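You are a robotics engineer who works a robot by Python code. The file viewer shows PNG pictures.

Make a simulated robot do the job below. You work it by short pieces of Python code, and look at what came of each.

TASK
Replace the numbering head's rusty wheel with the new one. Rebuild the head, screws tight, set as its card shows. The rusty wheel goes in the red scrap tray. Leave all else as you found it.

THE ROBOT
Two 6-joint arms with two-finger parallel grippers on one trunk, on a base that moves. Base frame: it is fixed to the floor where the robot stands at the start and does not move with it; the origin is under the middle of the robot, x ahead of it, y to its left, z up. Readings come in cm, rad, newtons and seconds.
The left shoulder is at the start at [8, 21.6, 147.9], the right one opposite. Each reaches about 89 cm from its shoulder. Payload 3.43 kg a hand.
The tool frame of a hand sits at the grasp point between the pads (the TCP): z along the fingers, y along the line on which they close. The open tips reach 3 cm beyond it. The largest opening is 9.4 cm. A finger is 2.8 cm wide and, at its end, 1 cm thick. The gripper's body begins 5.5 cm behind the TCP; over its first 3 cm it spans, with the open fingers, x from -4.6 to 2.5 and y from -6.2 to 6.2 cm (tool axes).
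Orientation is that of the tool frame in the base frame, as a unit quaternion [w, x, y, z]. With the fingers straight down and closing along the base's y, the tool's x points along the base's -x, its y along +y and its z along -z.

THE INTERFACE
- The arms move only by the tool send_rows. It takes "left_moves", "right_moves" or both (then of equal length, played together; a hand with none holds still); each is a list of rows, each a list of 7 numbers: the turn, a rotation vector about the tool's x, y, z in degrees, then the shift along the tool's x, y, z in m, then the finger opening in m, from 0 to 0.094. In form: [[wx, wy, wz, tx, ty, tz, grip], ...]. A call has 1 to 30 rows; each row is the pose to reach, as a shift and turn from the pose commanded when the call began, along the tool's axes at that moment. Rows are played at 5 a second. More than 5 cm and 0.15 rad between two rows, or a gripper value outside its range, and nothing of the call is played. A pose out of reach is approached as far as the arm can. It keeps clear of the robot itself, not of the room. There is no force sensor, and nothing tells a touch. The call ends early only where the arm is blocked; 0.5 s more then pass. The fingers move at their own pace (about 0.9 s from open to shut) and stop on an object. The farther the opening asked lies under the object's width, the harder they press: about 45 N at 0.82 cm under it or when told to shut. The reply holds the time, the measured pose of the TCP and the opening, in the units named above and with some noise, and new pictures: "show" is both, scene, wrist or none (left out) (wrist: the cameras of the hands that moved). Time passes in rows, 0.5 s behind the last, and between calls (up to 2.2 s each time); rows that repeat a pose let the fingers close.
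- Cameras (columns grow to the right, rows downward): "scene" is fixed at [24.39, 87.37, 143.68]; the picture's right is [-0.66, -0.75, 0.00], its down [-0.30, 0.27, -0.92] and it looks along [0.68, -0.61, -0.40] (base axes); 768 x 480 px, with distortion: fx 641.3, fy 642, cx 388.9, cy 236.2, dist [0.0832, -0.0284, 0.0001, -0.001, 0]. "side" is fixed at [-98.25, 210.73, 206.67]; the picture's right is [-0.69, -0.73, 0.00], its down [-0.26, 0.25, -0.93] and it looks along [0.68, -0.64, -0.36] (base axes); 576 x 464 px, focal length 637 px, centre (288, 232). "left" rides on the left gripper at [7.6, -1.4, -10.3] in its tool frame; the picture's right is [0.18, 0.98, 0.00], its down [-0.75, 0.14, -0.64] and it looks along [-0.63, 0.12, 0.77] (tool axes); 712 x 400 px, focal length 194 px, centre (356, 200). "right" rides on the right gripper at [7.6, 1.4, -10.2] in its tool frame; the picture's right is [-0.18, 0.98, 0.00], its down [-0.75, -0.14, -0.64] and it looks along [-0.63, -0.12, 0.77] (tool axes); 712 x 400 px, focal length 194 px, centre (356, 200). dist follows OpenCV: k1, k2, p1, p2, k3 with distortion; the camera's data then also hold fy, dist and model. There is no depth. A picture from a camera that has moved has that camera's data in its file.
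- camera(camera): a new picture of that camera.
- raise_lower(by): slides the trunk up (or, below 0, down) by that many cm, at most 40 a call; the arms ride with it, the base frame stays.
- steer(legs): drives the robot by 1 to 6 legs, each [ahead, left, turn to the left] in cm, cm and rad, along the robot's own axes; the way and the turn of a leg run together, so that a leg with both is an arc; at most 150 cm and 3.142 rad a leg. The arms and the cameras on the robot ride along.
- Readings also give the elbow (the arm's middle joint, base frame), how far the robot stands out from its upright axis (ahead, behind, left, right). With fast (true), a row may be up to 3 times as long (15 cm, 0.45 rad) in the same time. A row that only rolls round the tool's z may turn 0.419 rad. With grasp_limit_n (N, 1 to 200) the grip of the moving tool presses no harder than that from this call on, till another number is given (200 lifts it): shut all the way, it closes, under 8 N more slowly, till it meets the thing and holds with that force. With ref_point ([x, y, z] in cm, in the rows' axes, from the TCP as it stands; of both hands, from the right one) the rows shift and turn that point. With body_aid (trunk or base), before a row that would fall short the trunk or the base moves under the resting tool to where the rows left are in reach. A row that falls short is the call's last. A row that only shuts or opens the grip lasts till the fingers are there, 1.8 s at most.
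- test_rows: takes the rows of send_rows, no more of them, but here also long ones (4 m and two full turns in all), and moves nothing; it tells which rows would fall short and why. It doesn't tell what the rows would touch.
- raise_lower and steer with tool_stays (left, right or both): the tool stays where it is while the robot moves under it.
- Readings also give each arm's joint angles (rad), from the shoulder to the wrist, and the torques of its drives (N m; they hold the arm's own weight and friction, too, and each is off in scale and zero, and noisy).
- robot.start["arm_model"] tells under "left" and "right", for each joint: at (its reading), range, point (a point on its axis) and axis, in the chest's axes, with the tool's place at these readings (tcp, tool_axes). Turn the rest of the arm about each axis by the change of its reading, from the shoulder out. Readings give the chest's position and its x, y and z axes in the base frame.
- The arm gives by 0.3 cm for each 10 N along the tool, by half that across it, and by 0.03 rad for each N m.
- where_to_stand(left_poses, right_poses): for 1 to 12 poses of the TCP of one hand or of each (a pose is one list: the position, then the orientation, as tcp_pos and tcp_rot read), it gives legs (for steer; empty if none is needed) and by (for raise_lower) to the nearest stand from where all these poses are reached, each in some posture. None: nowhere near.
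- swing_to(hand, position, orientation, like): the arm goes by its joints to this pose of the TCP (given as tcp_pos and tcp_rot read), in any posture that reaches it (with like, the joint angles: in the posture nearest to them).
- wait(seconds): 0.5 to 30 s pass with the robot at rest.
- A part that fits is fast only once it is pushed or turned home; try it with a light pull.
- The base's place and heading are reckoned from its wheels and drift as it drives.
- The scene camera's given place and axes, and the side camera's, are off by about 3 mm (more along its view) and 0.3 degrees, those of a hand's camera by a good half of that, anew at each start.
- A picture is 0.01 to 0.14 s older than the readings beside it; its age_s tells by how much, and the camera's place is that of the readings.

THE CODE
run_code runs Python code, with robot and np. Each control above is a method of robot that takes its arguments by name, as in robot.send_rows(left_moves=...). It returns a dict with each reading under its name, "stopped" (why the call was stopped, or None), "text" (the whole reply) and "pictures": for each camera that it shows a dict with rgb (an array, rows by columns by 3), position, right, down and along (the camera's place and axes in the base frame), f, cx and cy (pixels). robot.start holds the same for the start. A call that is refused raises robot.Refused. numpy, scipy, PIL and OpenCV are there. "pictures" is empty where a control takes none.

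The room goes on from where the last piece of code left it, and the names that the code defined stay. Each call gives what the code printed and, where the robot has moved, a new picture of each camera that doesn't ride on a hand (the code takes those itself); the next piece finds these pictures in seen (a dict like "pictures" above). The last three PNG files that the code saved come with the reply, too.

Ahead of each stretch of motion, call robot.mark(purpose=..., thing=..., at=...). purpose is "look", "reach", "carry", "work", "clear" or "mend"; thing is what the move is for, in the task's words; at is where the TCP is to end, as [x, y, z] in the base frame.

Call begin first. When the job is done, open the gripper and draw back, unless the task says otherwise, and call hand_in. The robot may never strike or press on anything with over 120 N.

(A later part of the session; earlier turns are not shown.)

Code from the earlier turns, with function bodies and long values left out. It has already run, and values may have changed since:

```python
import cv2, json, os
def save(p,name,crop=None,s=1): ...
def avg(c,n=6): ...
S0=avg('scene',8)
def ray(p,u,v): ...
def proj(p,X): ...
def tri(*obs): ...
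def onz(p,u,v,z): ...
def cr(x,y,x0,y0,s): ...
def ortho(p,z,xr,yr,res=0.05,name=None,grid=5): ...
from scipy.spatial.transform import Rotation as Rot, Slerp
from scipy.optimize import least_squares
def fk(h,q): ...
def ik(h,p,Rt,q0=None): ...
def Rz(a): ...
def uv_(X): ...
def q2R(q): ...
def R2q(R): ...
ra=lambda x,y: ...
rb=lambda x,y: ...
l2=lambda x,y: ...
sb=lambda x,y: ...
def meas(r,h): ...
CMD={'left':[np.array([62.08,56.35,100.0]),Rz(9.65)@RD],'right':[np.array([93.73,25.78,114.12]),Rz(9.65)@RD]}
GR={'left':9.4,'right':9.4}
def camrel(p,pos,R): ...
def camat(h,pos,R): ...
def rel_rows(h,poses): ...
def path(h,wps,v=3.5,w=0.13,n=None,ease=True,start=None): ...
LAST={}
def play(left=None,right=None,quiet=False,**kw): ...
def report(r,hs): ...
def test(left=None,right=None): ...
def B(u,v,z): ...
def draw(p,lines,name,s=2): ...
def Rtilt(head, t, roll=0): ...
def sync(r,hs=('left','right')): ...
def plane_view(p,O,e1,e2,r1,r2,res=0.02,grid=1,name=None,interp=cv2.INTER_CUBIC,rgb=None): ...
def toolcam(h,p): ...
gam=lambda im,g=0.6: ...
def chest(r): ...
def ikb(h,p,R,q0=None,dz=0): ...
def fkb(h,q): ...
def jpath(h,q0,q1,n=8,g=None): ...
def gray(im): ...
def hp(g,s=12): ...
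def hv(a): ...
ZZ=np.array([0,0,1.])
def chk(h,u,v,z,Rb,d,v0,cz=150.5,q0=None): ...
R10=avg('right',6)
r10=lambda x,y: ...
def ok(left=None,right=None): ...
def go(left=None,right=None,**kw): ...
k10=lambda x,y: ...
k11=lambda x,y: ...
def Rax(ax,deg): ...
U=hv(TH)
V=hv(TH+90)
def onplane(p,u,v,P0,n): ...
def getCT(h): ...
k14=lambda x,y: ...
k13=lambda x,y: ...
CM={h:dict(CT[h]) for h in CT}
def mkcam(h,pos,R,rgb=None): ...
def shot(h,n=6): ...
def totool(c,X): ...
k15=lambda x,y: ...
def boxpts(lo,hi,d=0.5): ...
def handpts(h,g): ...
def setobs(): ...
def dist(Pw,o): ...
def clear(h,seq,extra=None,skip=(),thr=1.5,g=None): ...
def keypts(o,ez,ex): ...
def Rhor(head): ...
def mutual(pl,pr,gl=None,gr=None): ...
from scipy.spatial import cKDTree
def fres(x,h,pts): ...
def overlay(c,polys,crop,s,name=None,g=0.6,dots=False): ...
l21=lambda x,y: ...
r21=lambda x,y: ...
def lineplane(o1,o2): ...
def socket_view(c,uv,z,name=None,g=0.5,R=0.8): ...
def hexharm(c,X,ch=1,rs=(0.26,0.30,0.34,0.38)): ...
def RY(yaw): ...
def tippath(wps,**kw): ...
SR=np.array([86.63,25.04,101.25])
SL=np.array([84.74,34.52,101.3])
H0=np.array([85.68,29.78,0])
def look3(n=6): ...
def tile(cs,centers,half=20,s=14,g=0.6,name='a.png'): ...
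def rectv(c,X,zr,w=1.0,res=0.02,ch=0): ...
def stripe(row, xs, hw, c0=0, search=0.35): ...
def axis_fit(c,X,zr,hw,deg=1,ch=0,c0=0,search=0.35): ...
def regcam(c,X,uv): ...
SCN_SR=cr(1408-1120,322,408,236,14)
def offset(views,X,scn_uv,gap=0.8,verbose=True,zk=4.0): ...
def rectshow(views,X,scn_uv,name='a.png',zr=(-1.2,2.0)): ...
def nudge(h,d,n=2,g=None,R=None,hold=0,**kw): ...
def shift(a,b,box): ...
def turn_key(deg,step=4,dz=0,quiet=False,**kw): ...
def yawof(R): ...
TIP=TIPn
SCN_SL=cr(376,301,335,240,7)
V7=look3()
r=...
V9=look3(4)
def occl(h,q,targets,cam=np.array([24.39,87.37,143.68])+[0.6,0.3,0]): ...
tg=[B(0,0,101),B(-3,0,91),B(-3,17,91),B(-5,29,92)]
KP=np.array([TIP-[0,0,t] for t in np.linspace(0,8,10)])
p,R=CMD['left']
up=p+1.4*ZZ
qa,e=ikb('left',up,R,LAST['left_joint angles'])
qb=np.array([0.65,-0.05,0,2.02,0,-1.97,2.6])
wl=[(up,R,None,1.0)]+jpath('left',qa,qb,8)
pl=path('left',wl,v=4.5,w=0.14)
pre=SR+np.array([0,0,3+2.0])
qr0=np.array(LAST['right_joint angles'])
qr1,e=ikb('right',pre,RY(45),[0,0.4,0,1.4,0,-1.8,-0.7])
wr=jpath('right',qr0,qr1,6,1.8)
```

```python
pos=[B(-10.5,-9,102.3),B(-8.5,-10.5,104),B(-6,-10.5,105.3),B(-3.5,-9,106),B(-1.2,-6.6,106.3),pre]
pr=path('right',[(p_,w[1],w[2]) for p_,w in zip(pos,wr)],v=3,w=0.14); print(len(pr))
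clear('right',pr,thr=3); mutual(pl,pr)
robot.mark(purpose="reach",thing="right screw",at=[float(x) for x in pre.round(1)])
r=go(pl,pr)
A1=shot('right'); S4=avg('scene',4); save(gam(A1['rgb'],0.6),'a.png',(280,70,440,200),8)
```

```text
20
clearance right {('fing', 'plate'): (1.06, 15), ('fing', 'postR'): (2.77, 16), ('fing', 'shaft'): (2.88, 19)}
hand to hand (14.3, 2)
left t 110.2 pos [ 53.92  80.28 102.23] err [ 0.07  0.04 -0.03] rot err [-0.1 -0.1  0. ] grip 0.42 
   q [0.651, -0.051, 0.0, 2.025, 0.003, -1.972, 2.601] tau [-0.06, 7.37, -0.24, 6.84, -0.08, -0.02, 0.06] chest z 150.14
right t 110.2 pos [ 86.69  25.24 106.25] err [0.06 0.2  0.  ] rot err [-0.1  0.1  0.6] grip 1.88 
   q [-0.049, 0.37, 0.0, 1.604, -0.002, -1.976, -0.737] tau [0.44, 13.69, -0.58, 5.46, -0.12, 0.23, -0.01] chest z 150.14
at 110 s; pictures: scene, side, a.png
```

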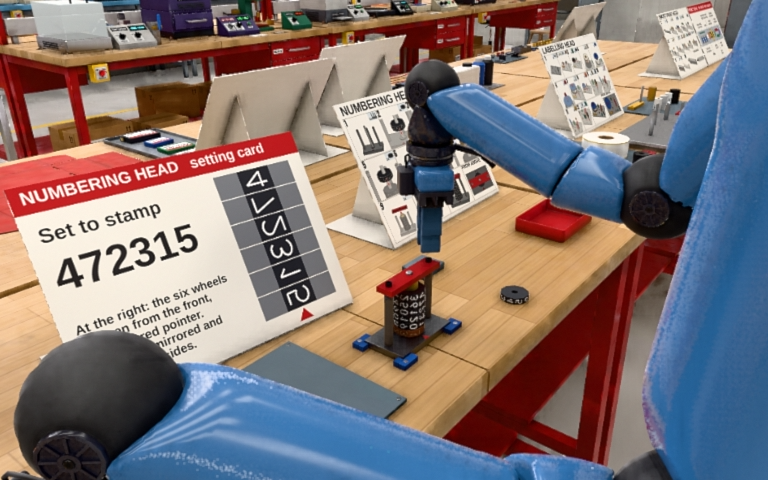

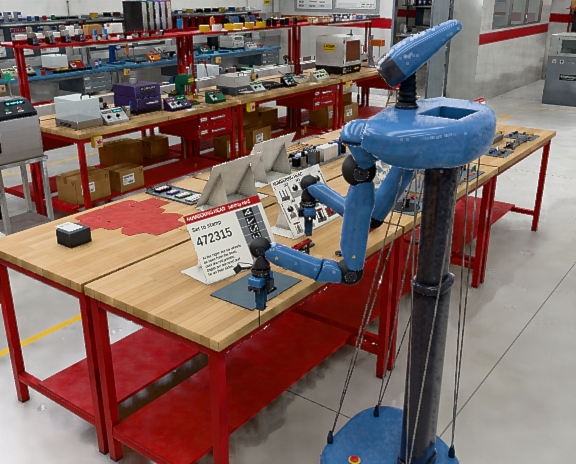

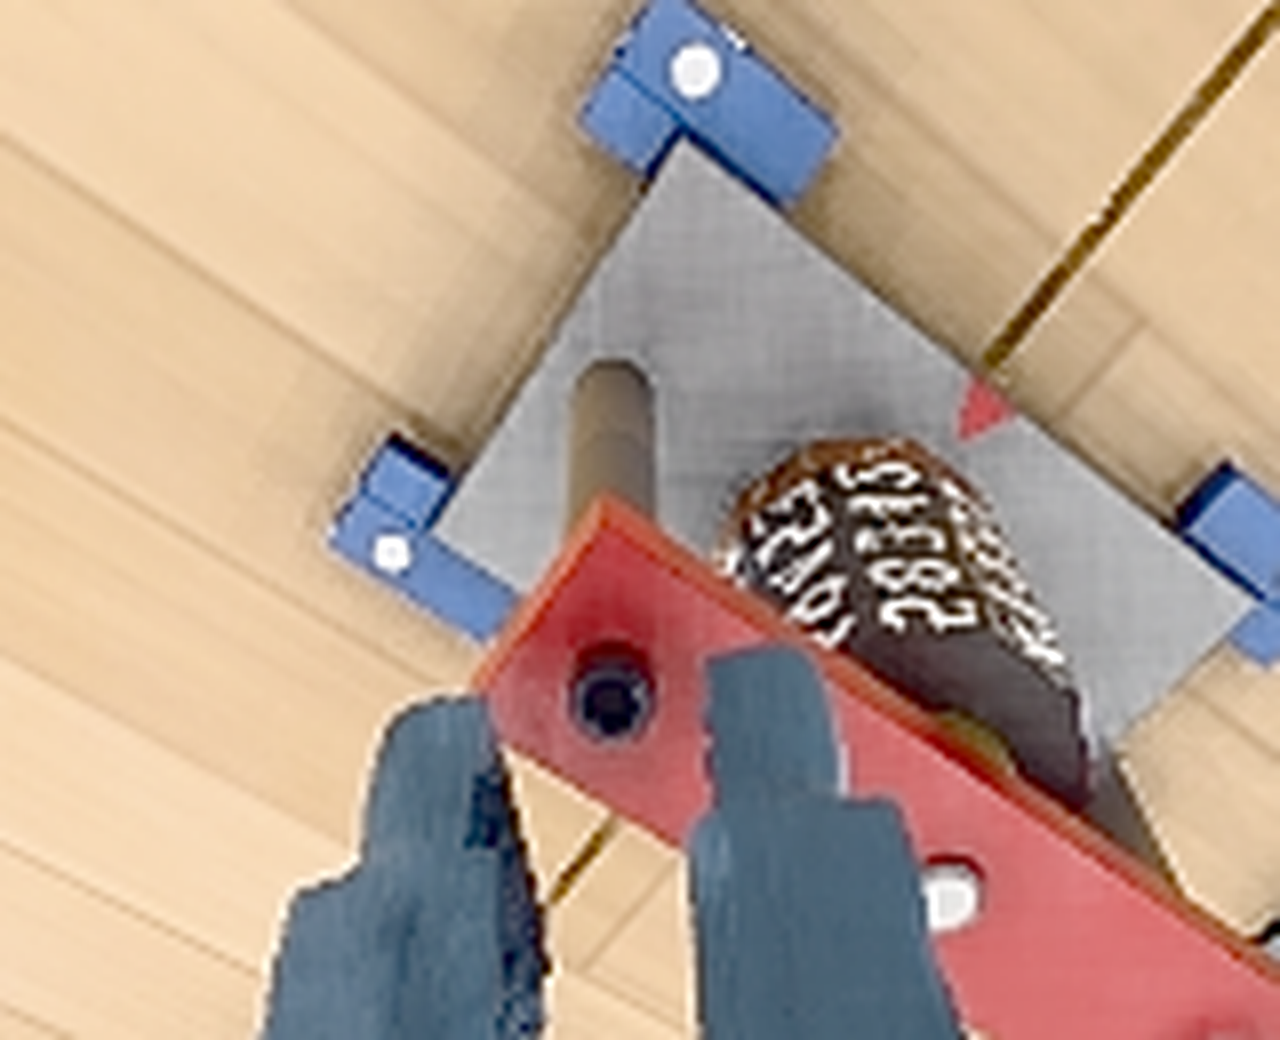

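```python
DIM=dict(PL=6.0,PW=1.5,PT=0.9,BL=6.2,BW=3.6,HB=9.5,SV=4.8,PR=0.6)
ZP=100.65   # nominal height of the plate top; head frame: origin on the shaft axis at the plate top
def HR(): return np.stack([U,V,ZZ],1)
def tohead(c):
    R=HR(); O=H0+ZP*ZZ; d=dict(c)
    d['position']=R.T@(np.array(c['position'])-O)
    for k in ('right','down','along'): d[k]=R.T@np.array(c[k])
    if 'tcp' in c: d['tcp']=R.T@(c['tcp']-O); d['R']=R.T@c['R']
    return d
def movecam(c,x):
    # rigid change of the camera (and its tool): rotation x[3:6] in degrees about the head origin, shift x[:3]
    Rm=Rot.from_rotvec(np.radians(x[3:6])).as_matrix(); d=dict(c)
    d['position']=Rm@c['position']+x[:3]
    for k in ('right','down','along'): d[k]=Rm@c[k]
    if 'tcp' in c: d['tcp']=Rm@c['tcp']+x[:3]; d['R']=Rm@c['R']
    return d
def seg(a,b,n): 
    a=np.array(a,float);b=np.array(b,float); t=np.linspace(0.08,0.92,n)[:,None]
    return a+(b-a)*t, np.repeat([(b-a)/np.linalg.norm(b-a)],n,0)
def rect_edges(hu,hv_,z,nu,nv,c0=(0,0)):
    P_=[(c0[0]-hu,c0[1]-hv_,z),(c0[0]+hu,c0[1]-hv_,z),(c0[0]+hu,c0[1]+hv_,z),(c0[0]-hu,c0[1]+hv_,z)]
    return [seg(P_[i],P_[(i+1)%4],nu if i%2==0 else nv) for i in range(4)]
def cyl_edges(cx,cy,r_,z0,z1,campos,n):
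    d=np.array([cx,cy])-campos[:2]; L=np.linalg.norm(d); d/=L; e=np.array([-d[1],d[0]]); a=min(r_/L,0.99); out=[]
    for s in (1,-1):
        q=np.array([cx,cy])+r_*(s*e*np.sqrt(1-a*a)-d*a); out.append(seg((*q,z0),(*q,z1),n))
    return out
def circ(cx,cy,r_,z,n):
    a=np.linspace(0,2*np.pi,n,endpoint=False); return (np.stack([cx+r_*np.cos(a),cy+r_*np.sin(a),np.full(n,z)],1),np.stack([-np.sin(a),np.cos(a),0*a],1))
STATE=dict(plate=True,stack=True)
def model(D,campos,st):
    E=[]
    if st['plate']: E+=rect_edges(D['PW'],D['PL'],0,10,34)+rect_edges(D['PW'],D['PL'],-D['PT'],6,20)
    E+=rect_edges(D['BW'],D['BL'],-D['HB'],14,24)
    for s in (1,-1):
        E+=cyl_edges(0,s*D['SV'],D['PR'],-D['HB'],-D['PT'],campos,18)
        if not st['plate']: E.append(circ(0,s*D['SV'],D['PR'],-D['PT'],16))
    if not st['plate']: E+=cyl_edges(0,0,D.get('SR',0.5),-1.6 if st['stack'] else -D['HB']+1.6,0,campos,8 if st['stack'] else 20)
    return np.concatenate([e[0] for e in E]),np.concatenate([e[1] for e in E])
def hidden(Pw,c,D,st,extra=()):
    o=c['position']; dirs=o-Pw; Ln=np.linalg.norm(dirs,axis=1); dirs=dirs/Ln[:,None]
    T=np.r_[np.arange(0.25,12,0.12),np.arange(12,30,0.3)]; Q=Pw[:,None]+dirs[:,None]*T[None,:,None]; okT=T[None]<Ln[:,None]-0.5
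    ins=np.zeros(Q.shape[:2],bool); far=T[None]>0.9
    def box(Q,lo,hi): return np.all((Q>lo)&(Q<hi),-1)
    def cyl(cx,cy,r_,z0,z1): return (np.hypot(Q[...,0]-cx,Q[...,1]-cy)<r_)&(Q[...,2]>z0)&(Q[...,2]<z1)
    if st['plate']:
        ins|=box(Q,[-D['PW']+.03,-D['PL']+.03,-D['PT']+.03],[D['PW']-.03,D['PL']-.03,-.03])|(box(Q,[-D['PW']-.25,-D['PL']-.25,-D['PT']-.2],[D['PW']+.25,D['PL']+.25,.2])&(T[None]>2.2))
        for s in (1,-1): ins|=cyl(0,s*D['SV'],0.8,0,1.6)
        ins|=cyl(0,0,0.7,0,0.5)
    for s in (1,-1): ins|=cyl(0,s*D['SV'],D['PR']-0.08,-D['HB'],-D['PT'])|(cyl(0,s*D['SV'],D['PR']+0.3,-D['HB'],-D['PT'])&(T[None]>3.5))
    ins|=cyl(0,0,2.7,-D['HB'],-1.6 if st['stack'] else -D['HB']+1.7)|box(Q,[2.0,-.9,-D['HB']],[3.3,.9,-1.2])
    for f in extra: ins|=f(Q)
    if 'tcp' in c:
        Qt=(Q-c['tcp'])@c['R']; g=c.get('grip',9.4)/2; Qa=Qt.copy(); Qa[...,1]=np.abs(Qa[...,1])
        ins|=box(Qa,[-1.8,g-.4,-6],[1.8,g+1.9,3.3])|box(Qa,[-4.8,-1,-12],[2.7,6.4,-5.2])
        if c.get('load'): ins|=c['load'](Qt)
    return (ins&okT).any(1)
def edge_obs(c,Pw,Tn,rng=3.0):
    uv=proj(c,Pw); t=proj(c,Pw+0.02*Tn)-uv; ln=np.linalg.norm(t,axis=1); t/=ln[:,None]+1e-9; nrm=np.stack([-t[:,1],t[:,0]],1)
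    S_=np.arange(-rng-1,rng+1.01,0.2); img=cv2.GaussianBlur(c['rgb'].astype(np.float32),(0,0),0.6); prof=0
    for k in (-1,0,1):
        Q=(uv[:,None]+nrm[:,None]*S_[None,:,None]+k*t[:,None]).astype(np.float32); prof=prof+cv2.remap(img,Q[...,0],Q[...,1],cv2.INTER_CUBIC)/3
    G=np.linalg.norm(prof[:,6:]-prof[:,:-6],axis=2); Sg=S_[3:-3]; Gw=G*np.exp(-0.5*(Sg/(rng*0.9))**2)
    k=Gw.argmax(1); H,Wd=c['rgb'].shape[:2]
    good=(k>2)&(k<len(Sg)-3)&(G[np.arange(len(k)),k]>14)&(uv[:,0]>5)&(uv[:,0]<Wd-5)&(uv[:,1]>5)&(uv[:,1]<H-5)&(ln>1e-3)
    off=np.zeros(len(k))
    for i in np.where(good)[0]:
        j0=max(k[i]-5,0); w=G[i,j0:k[i]+6]; w=np.maximum(w-0.6*w.max(),0); off[i]=(w*Sg[j0:k[i]+6]).sum()/w.sum()
    return uv+nrm*off[:,None],nrm,good
def fit(cams,D,st=None,free=(),sp=0.15,sr=0.25,its=(3,2,1.5),verbose=True,extra=()):
    st=st or STATE; D=dict(D); X=[np.zeros(6) for c in cams]; n=len(cams)
    sps=np.broadcast_to(sp,n); srs=np.broadcast_to(sr,n)
    for rng in its:
        obs=[]
        for c,x in zip(cams,X):
            cc=movecam(c,x); Pw,Tn=model(D,cc['position'],st); q,nr,good=edge_obs(cc,Pw,Tn,rng); good&=~hidden(Pw,cc,D,st,extra); obs.append((q,nr,good))
        def f(z):
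            Dn=dict(D); Dn.update(zip(free,z[6*n:])); out=[]
            for i,(c,(q,nr,good)) in enumerate(zip(cams,obs)):
                x=z[6*i:6*i+6]; cc=movecam(c,x); Pw,_=model(Dn,cc['position'],st); e=((proj(cc,Pw)-q)*nr).sum(1)[good]
                out+= [np.sign(e)*np.sqrt(2*np.log1p((e/0.35)**2))*0.35,x[:3]/sps[i],x[3:]/srs[i]]
            return np.concatenate(out)
        s=least_squares(f,np.r_[np.concatenate(X),[D[k] for k in free]],diff_step=None,max_nfev=25)
        X=[s.x[6*i:6*i+6] for i in range(n)]; D.update(zip(free,s.x[6*n:]))
    out=[movecam(c,x) for c,x in zip(cams,X)]
    if verbose:
        for cc,x,(q,nr,good) in zip(out,X,obs):
            e=((proj(cc,model(D,cc['position'],st)[0])-q)*nr).sum(1)[good]; print('n',good.sum(),'med |e| %.2f'%np.median(np.abs(e)),'corr',x.round(2))
        if free: print({k:round(float(D[k]),3) for k in free})
    return out,D
def showfit(c,D,crop,s,name,st=None):
    st=st or STATE; Pw,_=model(D,c['position'],st); m=~hidden(Pw,c,D,st)
    pl_=[(Pw[m],(0,255,0))]
    if st['plate']: pl_+=[(circ(0,sg*D['SV'],0.5,0.6,16)[0],(255,255,0)) for sg in (1,-1)]
    return overlay(c,pl_,crop,s,name,dots=True)
R10c=dict(R10); R10c['position']=R10['position']+(lambda Rr: Rr@(CM['right']['position']-np.array([7.6,1.4,-10.25])))(Rtilt(21.5,35))
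cams=[tohead(c) for c in (A1,V7[1],R10c,regcam(S0,SR,SCN_SR))]
showfit(cams[0],DIM,(280,70,460,215),7,'a.png'); showfit(cams[1],DIM,(190,110,340,250),7,'b.png'); showfit(cams[2],DIM,(350,0,540,130),7,'c.png');
```

```text
at 110 s; pictures: a.png, b.png, c.png
```

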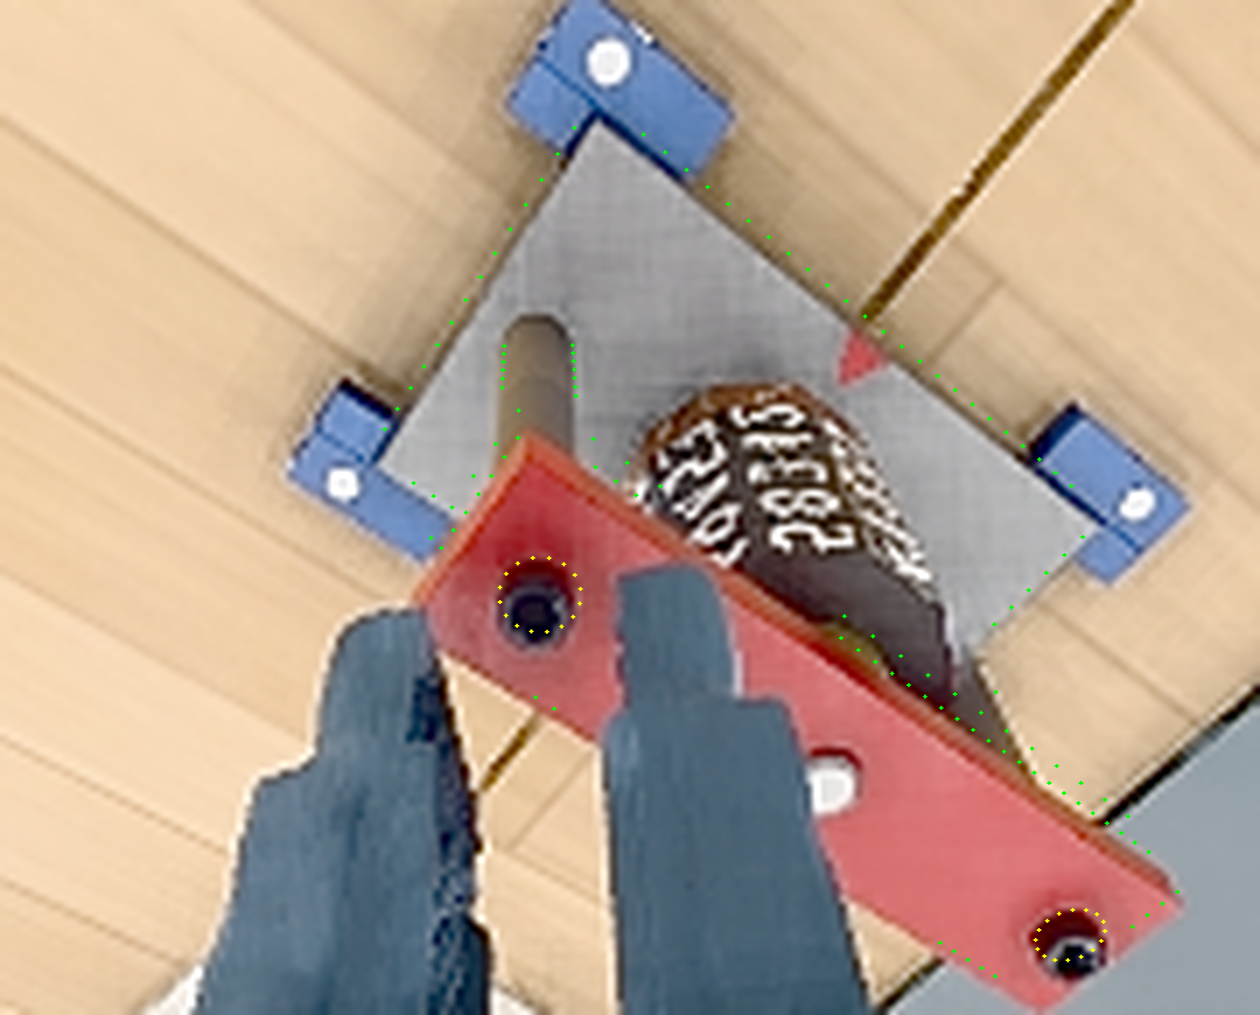

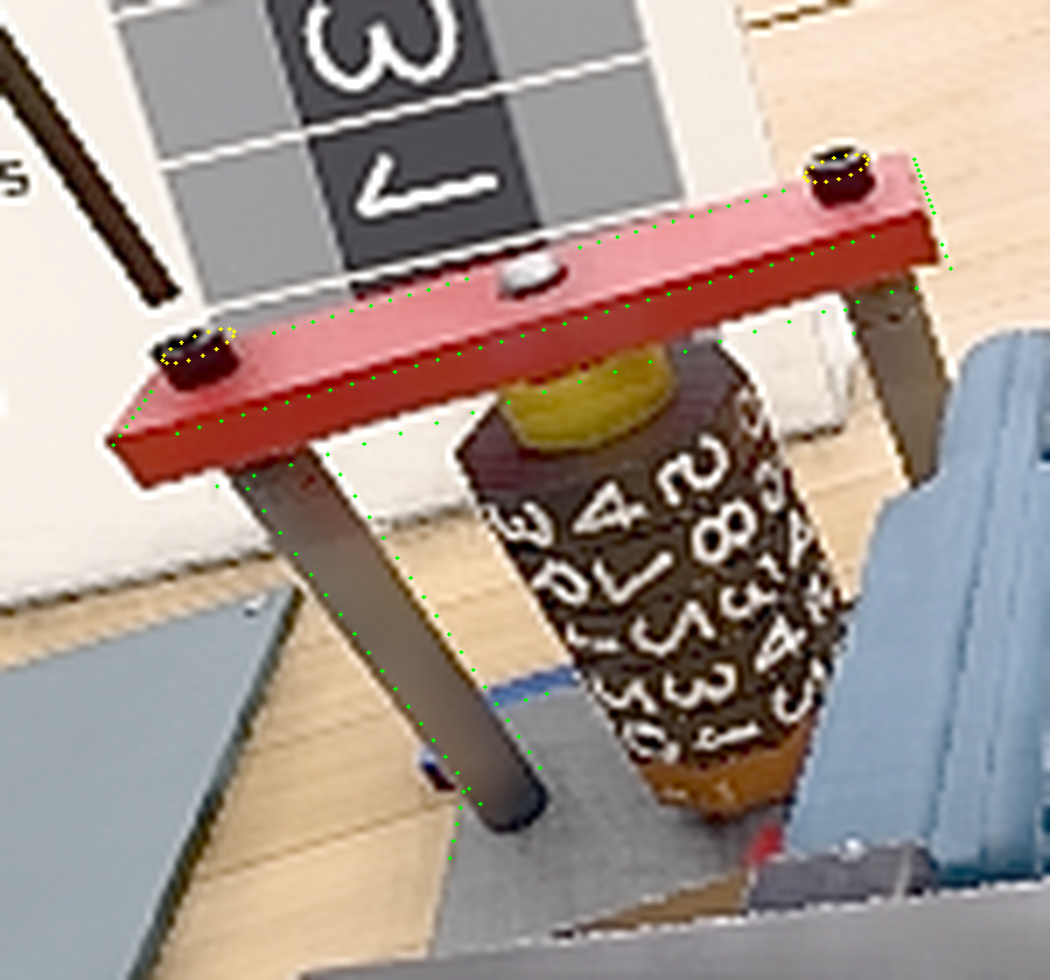

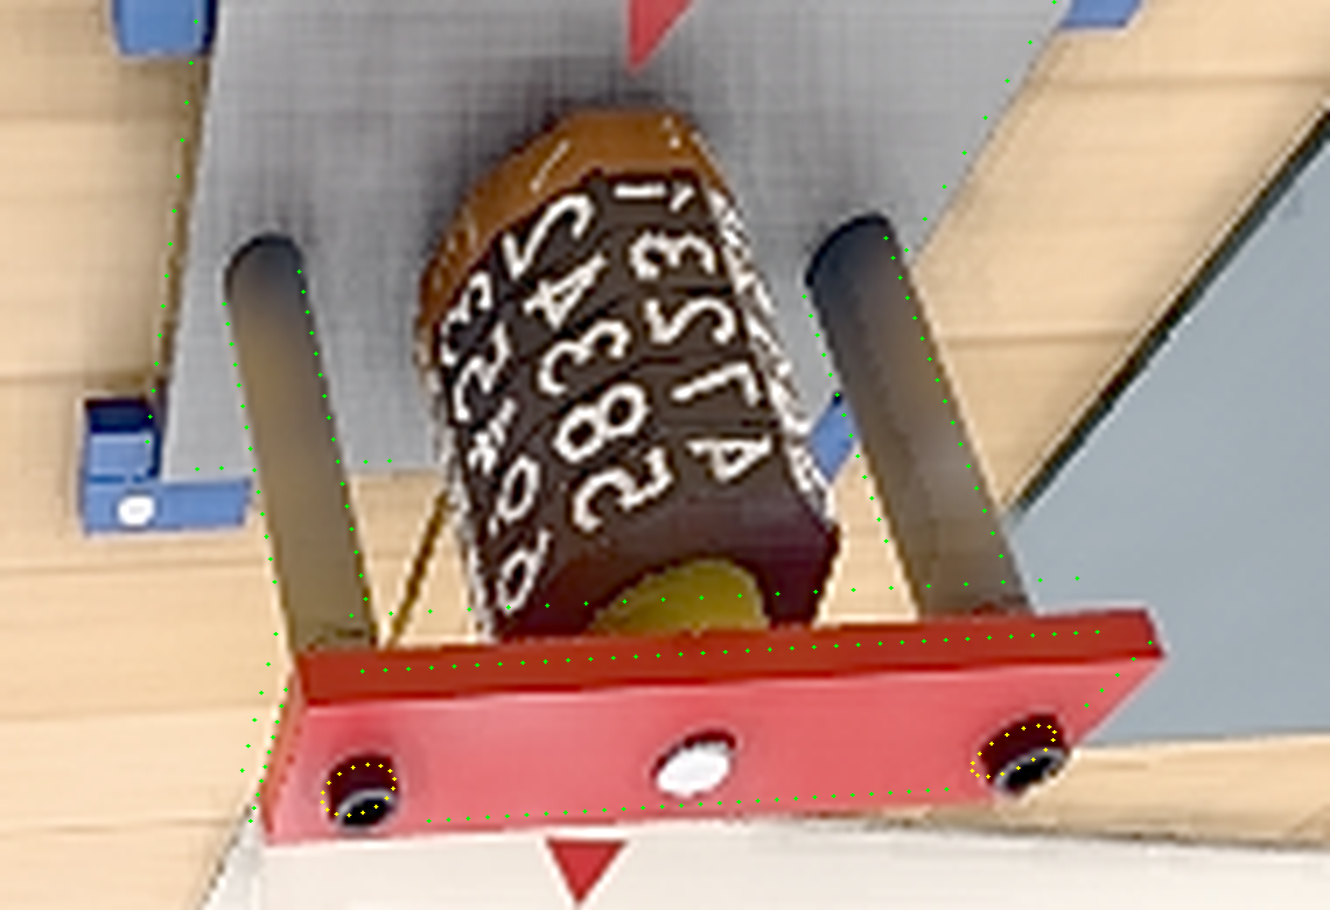

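```python
def PT(n,D):
    su=-1 if n[1]=='F' else 1; sv=1 if n[2]=='L' else -1
    return {'t':(su*D['PW'],sv*D['PL'],0),'b':(su*D['PW'],sv*D['PL'],-D['PT']),'B':(su*D['BW'],sv*D['BL'],-D['HB']),'s':(0,sv*D['SV'],D['SH'])}[n[0]]
marks=[((280,70,7),dict(tFR=(528,452),tBR=(415,602),tFL=(1183,905),BFR=(598,120),BBR=(380,469),BFL=(1100,527),s_R=(535,613),s_L=(1073,958))),
((190,110,7),dict(tFL=(108,440),tFR=(922,207),tBR=(908,155),bFL=(145,487),bFR=(940,260),s_L=(190,342),s_R=(838,156))),
((350,0,7),dict(tFR=(305,708),tFL=(1163,655),tBR=(268,842),bFR=(297,660),bFL=(1147,610),BBR=(162,480),s_R=(365,808),s_L=(1030,771))),
((335,240,7),dict(tFL=(398,369),tBL=(292,328),tFR=(731,152),BFL=(476,824),BBL=(208,704),BFR=(805,573),s_L=(376,301),s_R=(655,133)))]
DIM['SH']=0.6; fr=('PL','PW','PT','BL','BW','HB','SV','SH')
def f(z):
    D=dict(DIM); D.update(zip(fr,z[24:32])); out=[]
    for i,(c,(cp,m)) in enumerate(zip(cams,marks)):
        x=z[6*i:6*i+6]; cc=movecam(movecam(c,x),z[32:38])
        for n,px in m.items(): out+=list((proj(cc,PT(n,D))-cr(*px,*cp))/0.5)
        out+=list(x[:3]/(0.15 if i<3 else 0.5))+list(x[3:]/(0.3 if i<3 else 0.6))
    return np.r_[out,z[35:37]/0.1]
s=least_squares(f,np.r_[np.zeros(24),[DIM[k] for k in fr],np.zeros(6)]); print(np.abs(s.fun).max(),dict(zip(fr,s.x[24:32].round(2))),'common',s.x[32:].round(2)); print(s.x[:24].reshape(4,6).round(2))
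DIM.update(zip(fr,s.x[24:32]))
c0=[movecam(movecam(c,s.x[6*i:6*i+6]),s.x[32:38]) for i,c in enumerate(cams)]
c1,D1_=fit(c0,DIM,free=('PL','PW','PT','BL','BW','HB','PR'),its=(1.5,1.2))
showfit(c1[0],D1_,(280,70,460,215),7,'a.png'); showfit(c1[1],D1_,(190,110,340,250),7,'b.png'); showfit(c1[3],D1_,(345,245,470,375),7,'c.png');
```

```text
3.57468618444733 {'PL': np.float64(6.03), 'PW': np.float64(1.29), 'PT': np.float64(0.8), 'BL': np.float64(6.15), 'BW': np.float64(3.55), 'HB': np.float64(9.66), 'SV': np.float64(4.93), 'SH': np.float64(0.64)} common [-0.22 -0.21 -0.03 -0.01  0.03  0.04]
[[ 0.05  0.    0.05 -0.29  0.25  0.16]
 [-0.05  0.1   0.02  0.11 -0.05  0.03]
 [-0.03 -0.1  -0.07  0.1   0.04 -0.17]
 [ 0.28 -0.05 -0.09 -0.06  0.14 -0.11]]
n 121 med |e| 0.10 corr [-0.1  -0.03 -0.03 -0.06 -0.08 -0.14]
n 144 med |e| 0.10 corr [ 0.09  0.01 -0.08 -0.07  0.06 -0.05]
n 190 med |e| 0.10 corr [-0.05 -0.   -0.04 -0.13 -0.01  0.08]
n 199 med |e| 0.10 corr [ 0.01  0.01 -0.07  0.09 -0.04  0.01]
{'PL': 6.026, 'PW': 1.389, 'PT': 0.878, 'BL': 6.22, 'BW': 3.585, 'HB': 9.675, 'PR': 0.632}
at 110 s; pictures: a.png, b.png, c.png
```

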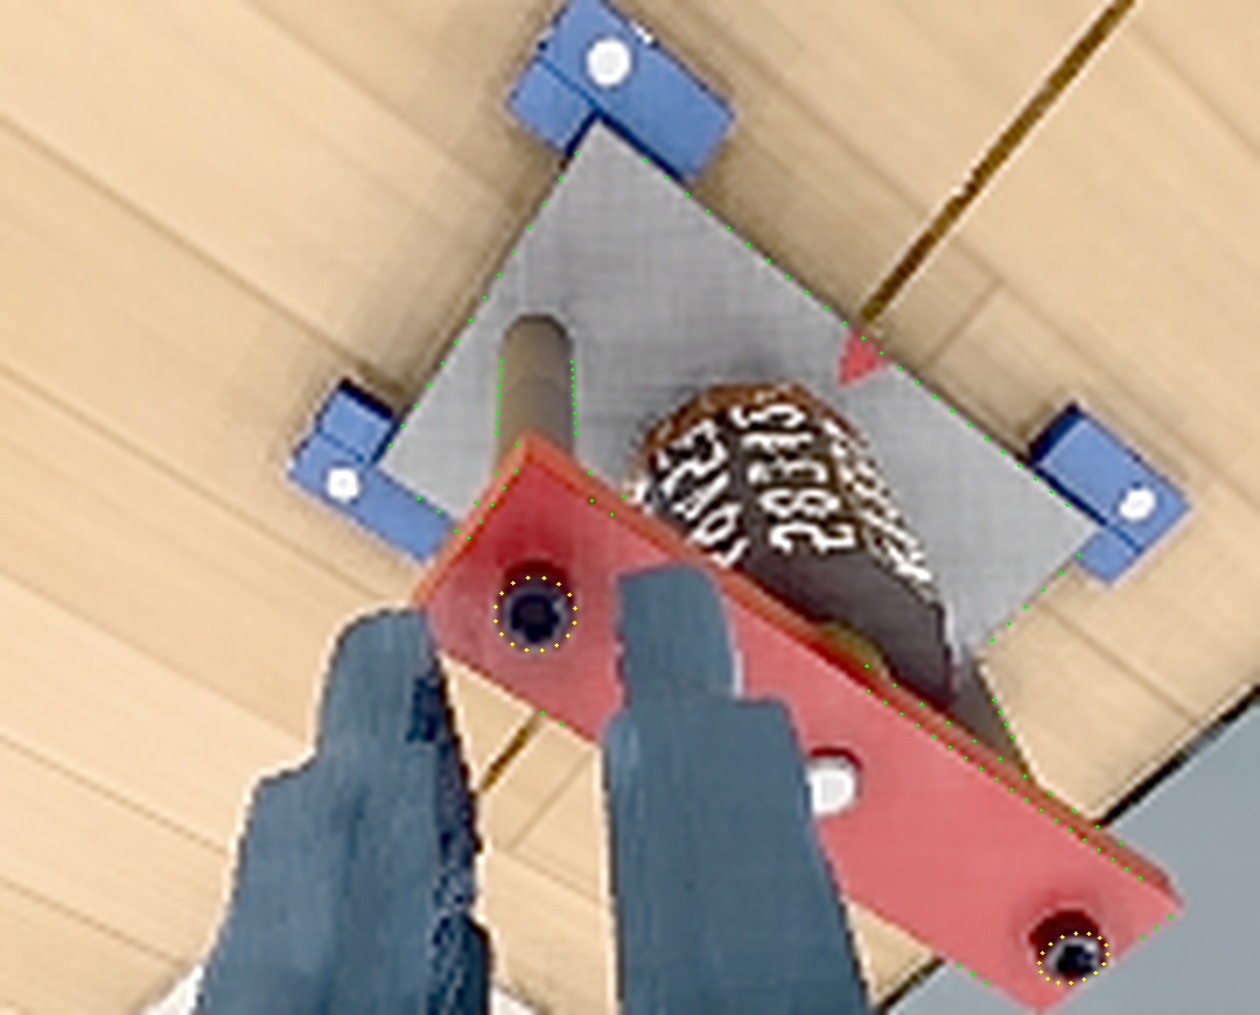

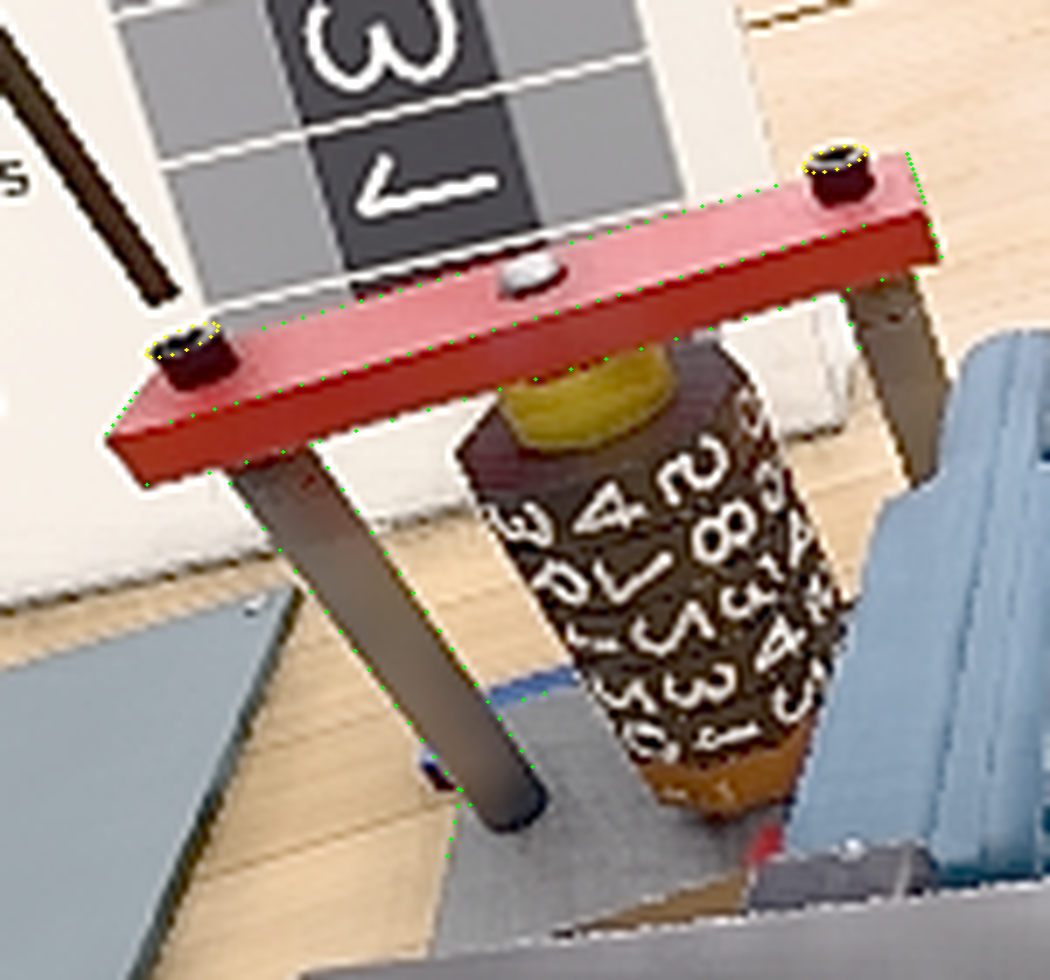

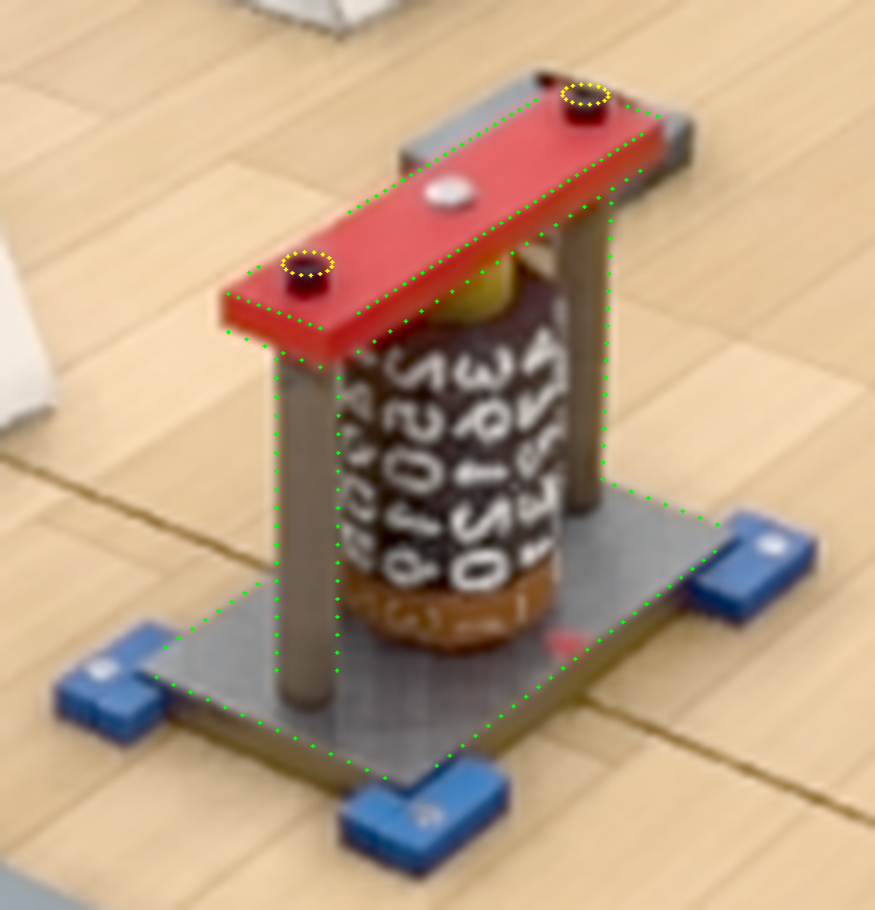

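```python
DIM=D1_; SCN=c1[3]
H0=H0+0.23*U+0.21*V; ZP=100.73; ZT=89.9; setobs()
def where(c,st=None,verbose=True,**kw):
    out,_=fit([tohead(c)],DIM,st,its=(3.5,2,1.5),verbose=verbose,**kw); cc=out[0]
    if verbose: print('tcp in head frame',cc['tcp'].round(3),'tool z',cc['R'][:,2].round(4),'yaw %.2f'%((np.degrees(np.arctan2(-cc['R'][1,0],-cc['R'][0,0])))))
    return cc
w1=where(A1); print('tip point',w1['tcp']+3*w1['R'][:,2])
def roll_rows(h,deg,dz=0,dxy=(0,0,0),g=None,step=23.5):
    p,R=CMD[h]; n=int(np.ceil(abs(deg)/step)); g=GR[h] if g is None else g
    return [(p+(dz*ZZ+np.array(dxy))*s,R@Rz(-deg*s),g) for s in np.linspace(0,1,n+1)[1:]]
tipH_=w1['tcp']+3*w1['R'][:,2]; corr=HR()@(np.array([0,-DIM['SV'],1.0])-tipH_); print(corr)
seq=roll_rows('right',-210,0,corr,g=1.8); print(len(seq),ok(None,seq))
print(robot.test_rows(right_moves=rel_rows('right',seq))['text'])
```

```text
n 122 med |e| 0.12 corr [-0.04 -0.04  0.08 -0.23  0.09 -0.03]
tcp in head frame [-0.126 -4.877  5.62 ] tool z [-0.0035 -0.0047 -1.    ] yaw 45.53
tip point [-0.13668231 -4.89112711  2.61955756]
[ 0.14107379 -0.01010062 -1.61955756]
TEST: right hand would fall short: row 8, 9 (row 8: joint 6 at its end (1 is at the shoulder); short by 0.2 cm and 0.75 rad; another posture of the arm reaches the last pose; with body_aid the robot looks for a place from which the rows are in reach)
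9 False
right hand would fall short: row 8, 9 (row 8: joint 6 at its end (1 is at the shoulder); short by 0.2 cm and 0.75 rad; another posture of the arm reaches the last pose; with body_aid the robot looks for a place from which the rows are in reach)
at 110 s; pictures: scene, side
```

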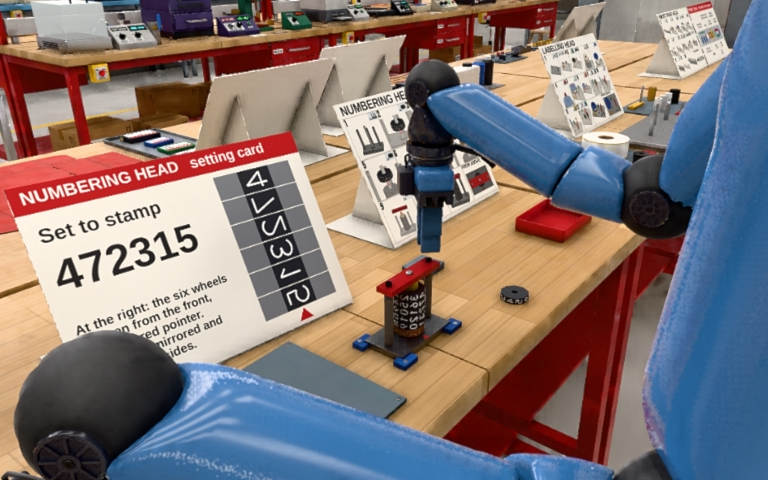

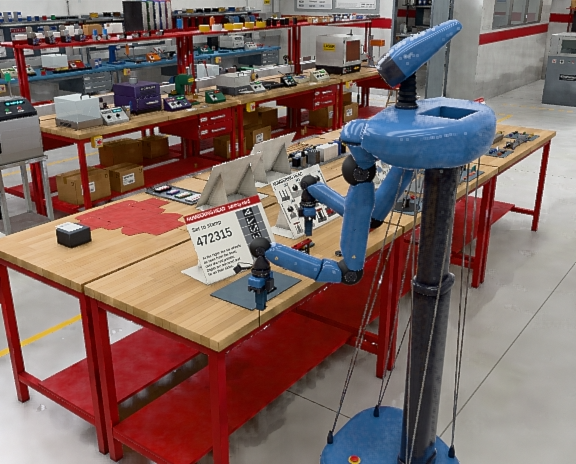

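```python
def rel_rows(h,poses):
    p0,R0_=CMD[h]; rows=[]; prev=np.zeros(3)
    for p,R,g in poses:
        rv=np.degrees(Rot.from_matrix(R0_.T@R).as_rotvec()); n=np.linalg.norm(rv)
        if n>1e-6:
            cands=[rv*(1+k*360/n) for k in (-1,0,1)]; rv=min(cands,key=lambda c:np.linalg.norm(c-prev))
        prev=rv; t=R0_.T@(p-p0)/100
        rows.append([round(float(x),7) for x in (*rv,*t,min(max(g,0),9.4)/100)])
    return rows
robot.mark(purpose="reach",thing="right screw",at=[float(x) for x in (CMD['right'][0]+corr-0.85*ZZ).round(1)])
try:
    r=go(right=seq)
except robot.Refused as e: print('refused',e)
A2=shot('right'); w2=where(A2); print('tip point',w2['tcp']+3*w2['R'][:,2])
showfit(w2,DIM,(270,70,450,215),7,'a.png');
```

```text
right t 112.4 pos [ 86.84  25.06 104.79] err [0.07 0.03 0.16] rot err [-0.   0.2  0.3] grip 1.88 
   q [-0.045, 0.365, 0.0, 1.562, 0.002, -1.93, 2.932] tau [0.07, 14.07, -1.0, 5.56, -0.1, 0.16, -0.04] chest z 150.14
n 157 med |e| 0.17 corr [ 0.29  0.14  0.06  0.01  0.06 -0.06]
tcp in head frame [ 0.314 -4.923  4.117] tool z [-0.0031  0.     -1.    ] yaw -164.73
tip point [ 0.3045505  -4.92293169  1.11688429]
at 112 s; pictures: scene, side, a.png
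```

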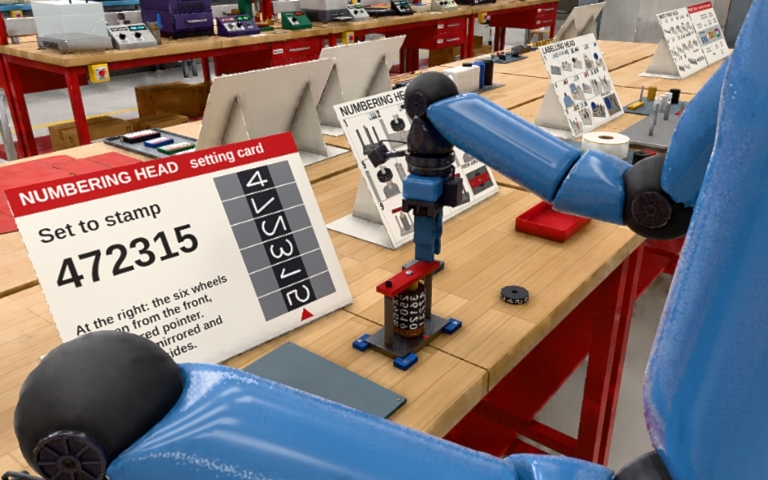

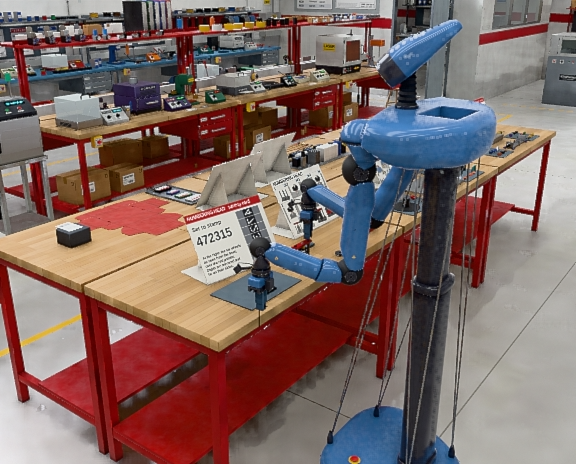

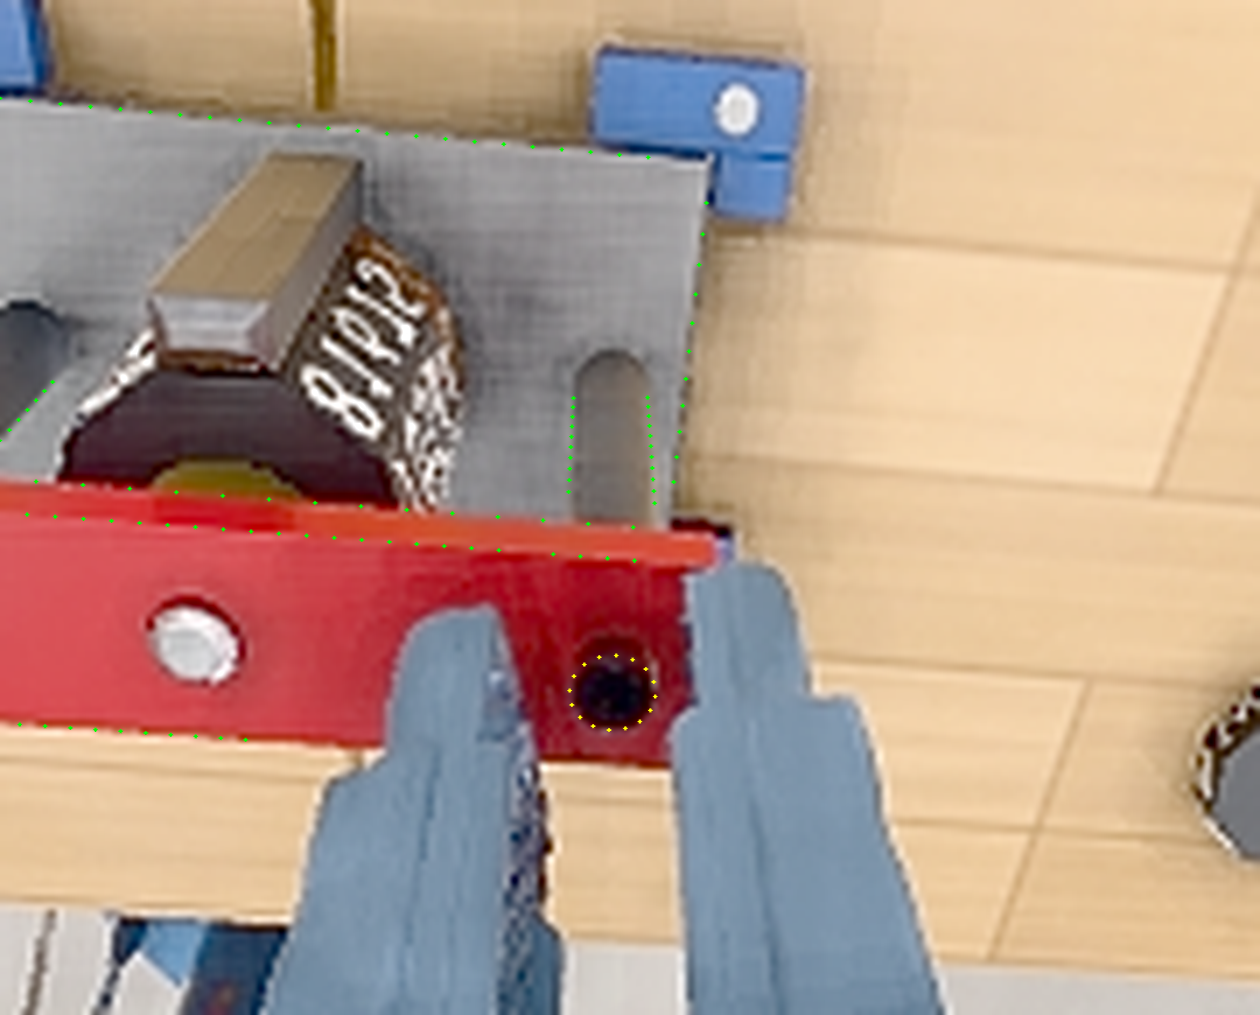

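```python
CM['right']['position']=np.array([7.89,1.42,-10.25])
d=HR()@np.array([-0.16,-0.04,-0.97])
p,R=CMD['right']
r=go(right=[(p+d*[1,1,0.4],R,1.7),(p+d*[1,1,0.8],R,1.6),(p+d,R,1.6)])
def tipnow(st=None,verbose=False):
    c=shot('right',5); w=where(c,st,verbose=verbose); t=w['tcp']+3*w['R'][:,2]; print('tip in head frame',t.round(3),'yaw %.1f'%np.degrees(np.arctan2(-w['R'][1,0],-w['R'][0,0]))); return w,t
w3,t3=tipnow(); S5=avg('scene',6)
overlay(w3,[(circ(0,-DIM['SV'],0.5,0.64,16)[0],(255,255,0))],(325,135,395,195),12,'a.png',dots=True); save(gam(S5['rgb'],0.7),'b.png',(400,230,460,285),14)
```

```text
right t 113.2 pos [ 86.5   25.19 103.78] err [-0.12  0.23  0.12] rot err [-0.   0.2  0.4] grip 1.58 
   q [-0.044, 0.354, 0.0, 1.548, 0.002, -1.904, 2.927] tau [1.06, 12.2, -0.32, 4.68, -0.39, 0.29, -0.07] chest z 150.16
tip in head frame [-0.026 -4.892  0.183] yaw -164.6
at 113 s; pictures: scene, side, a.png, b.png
```

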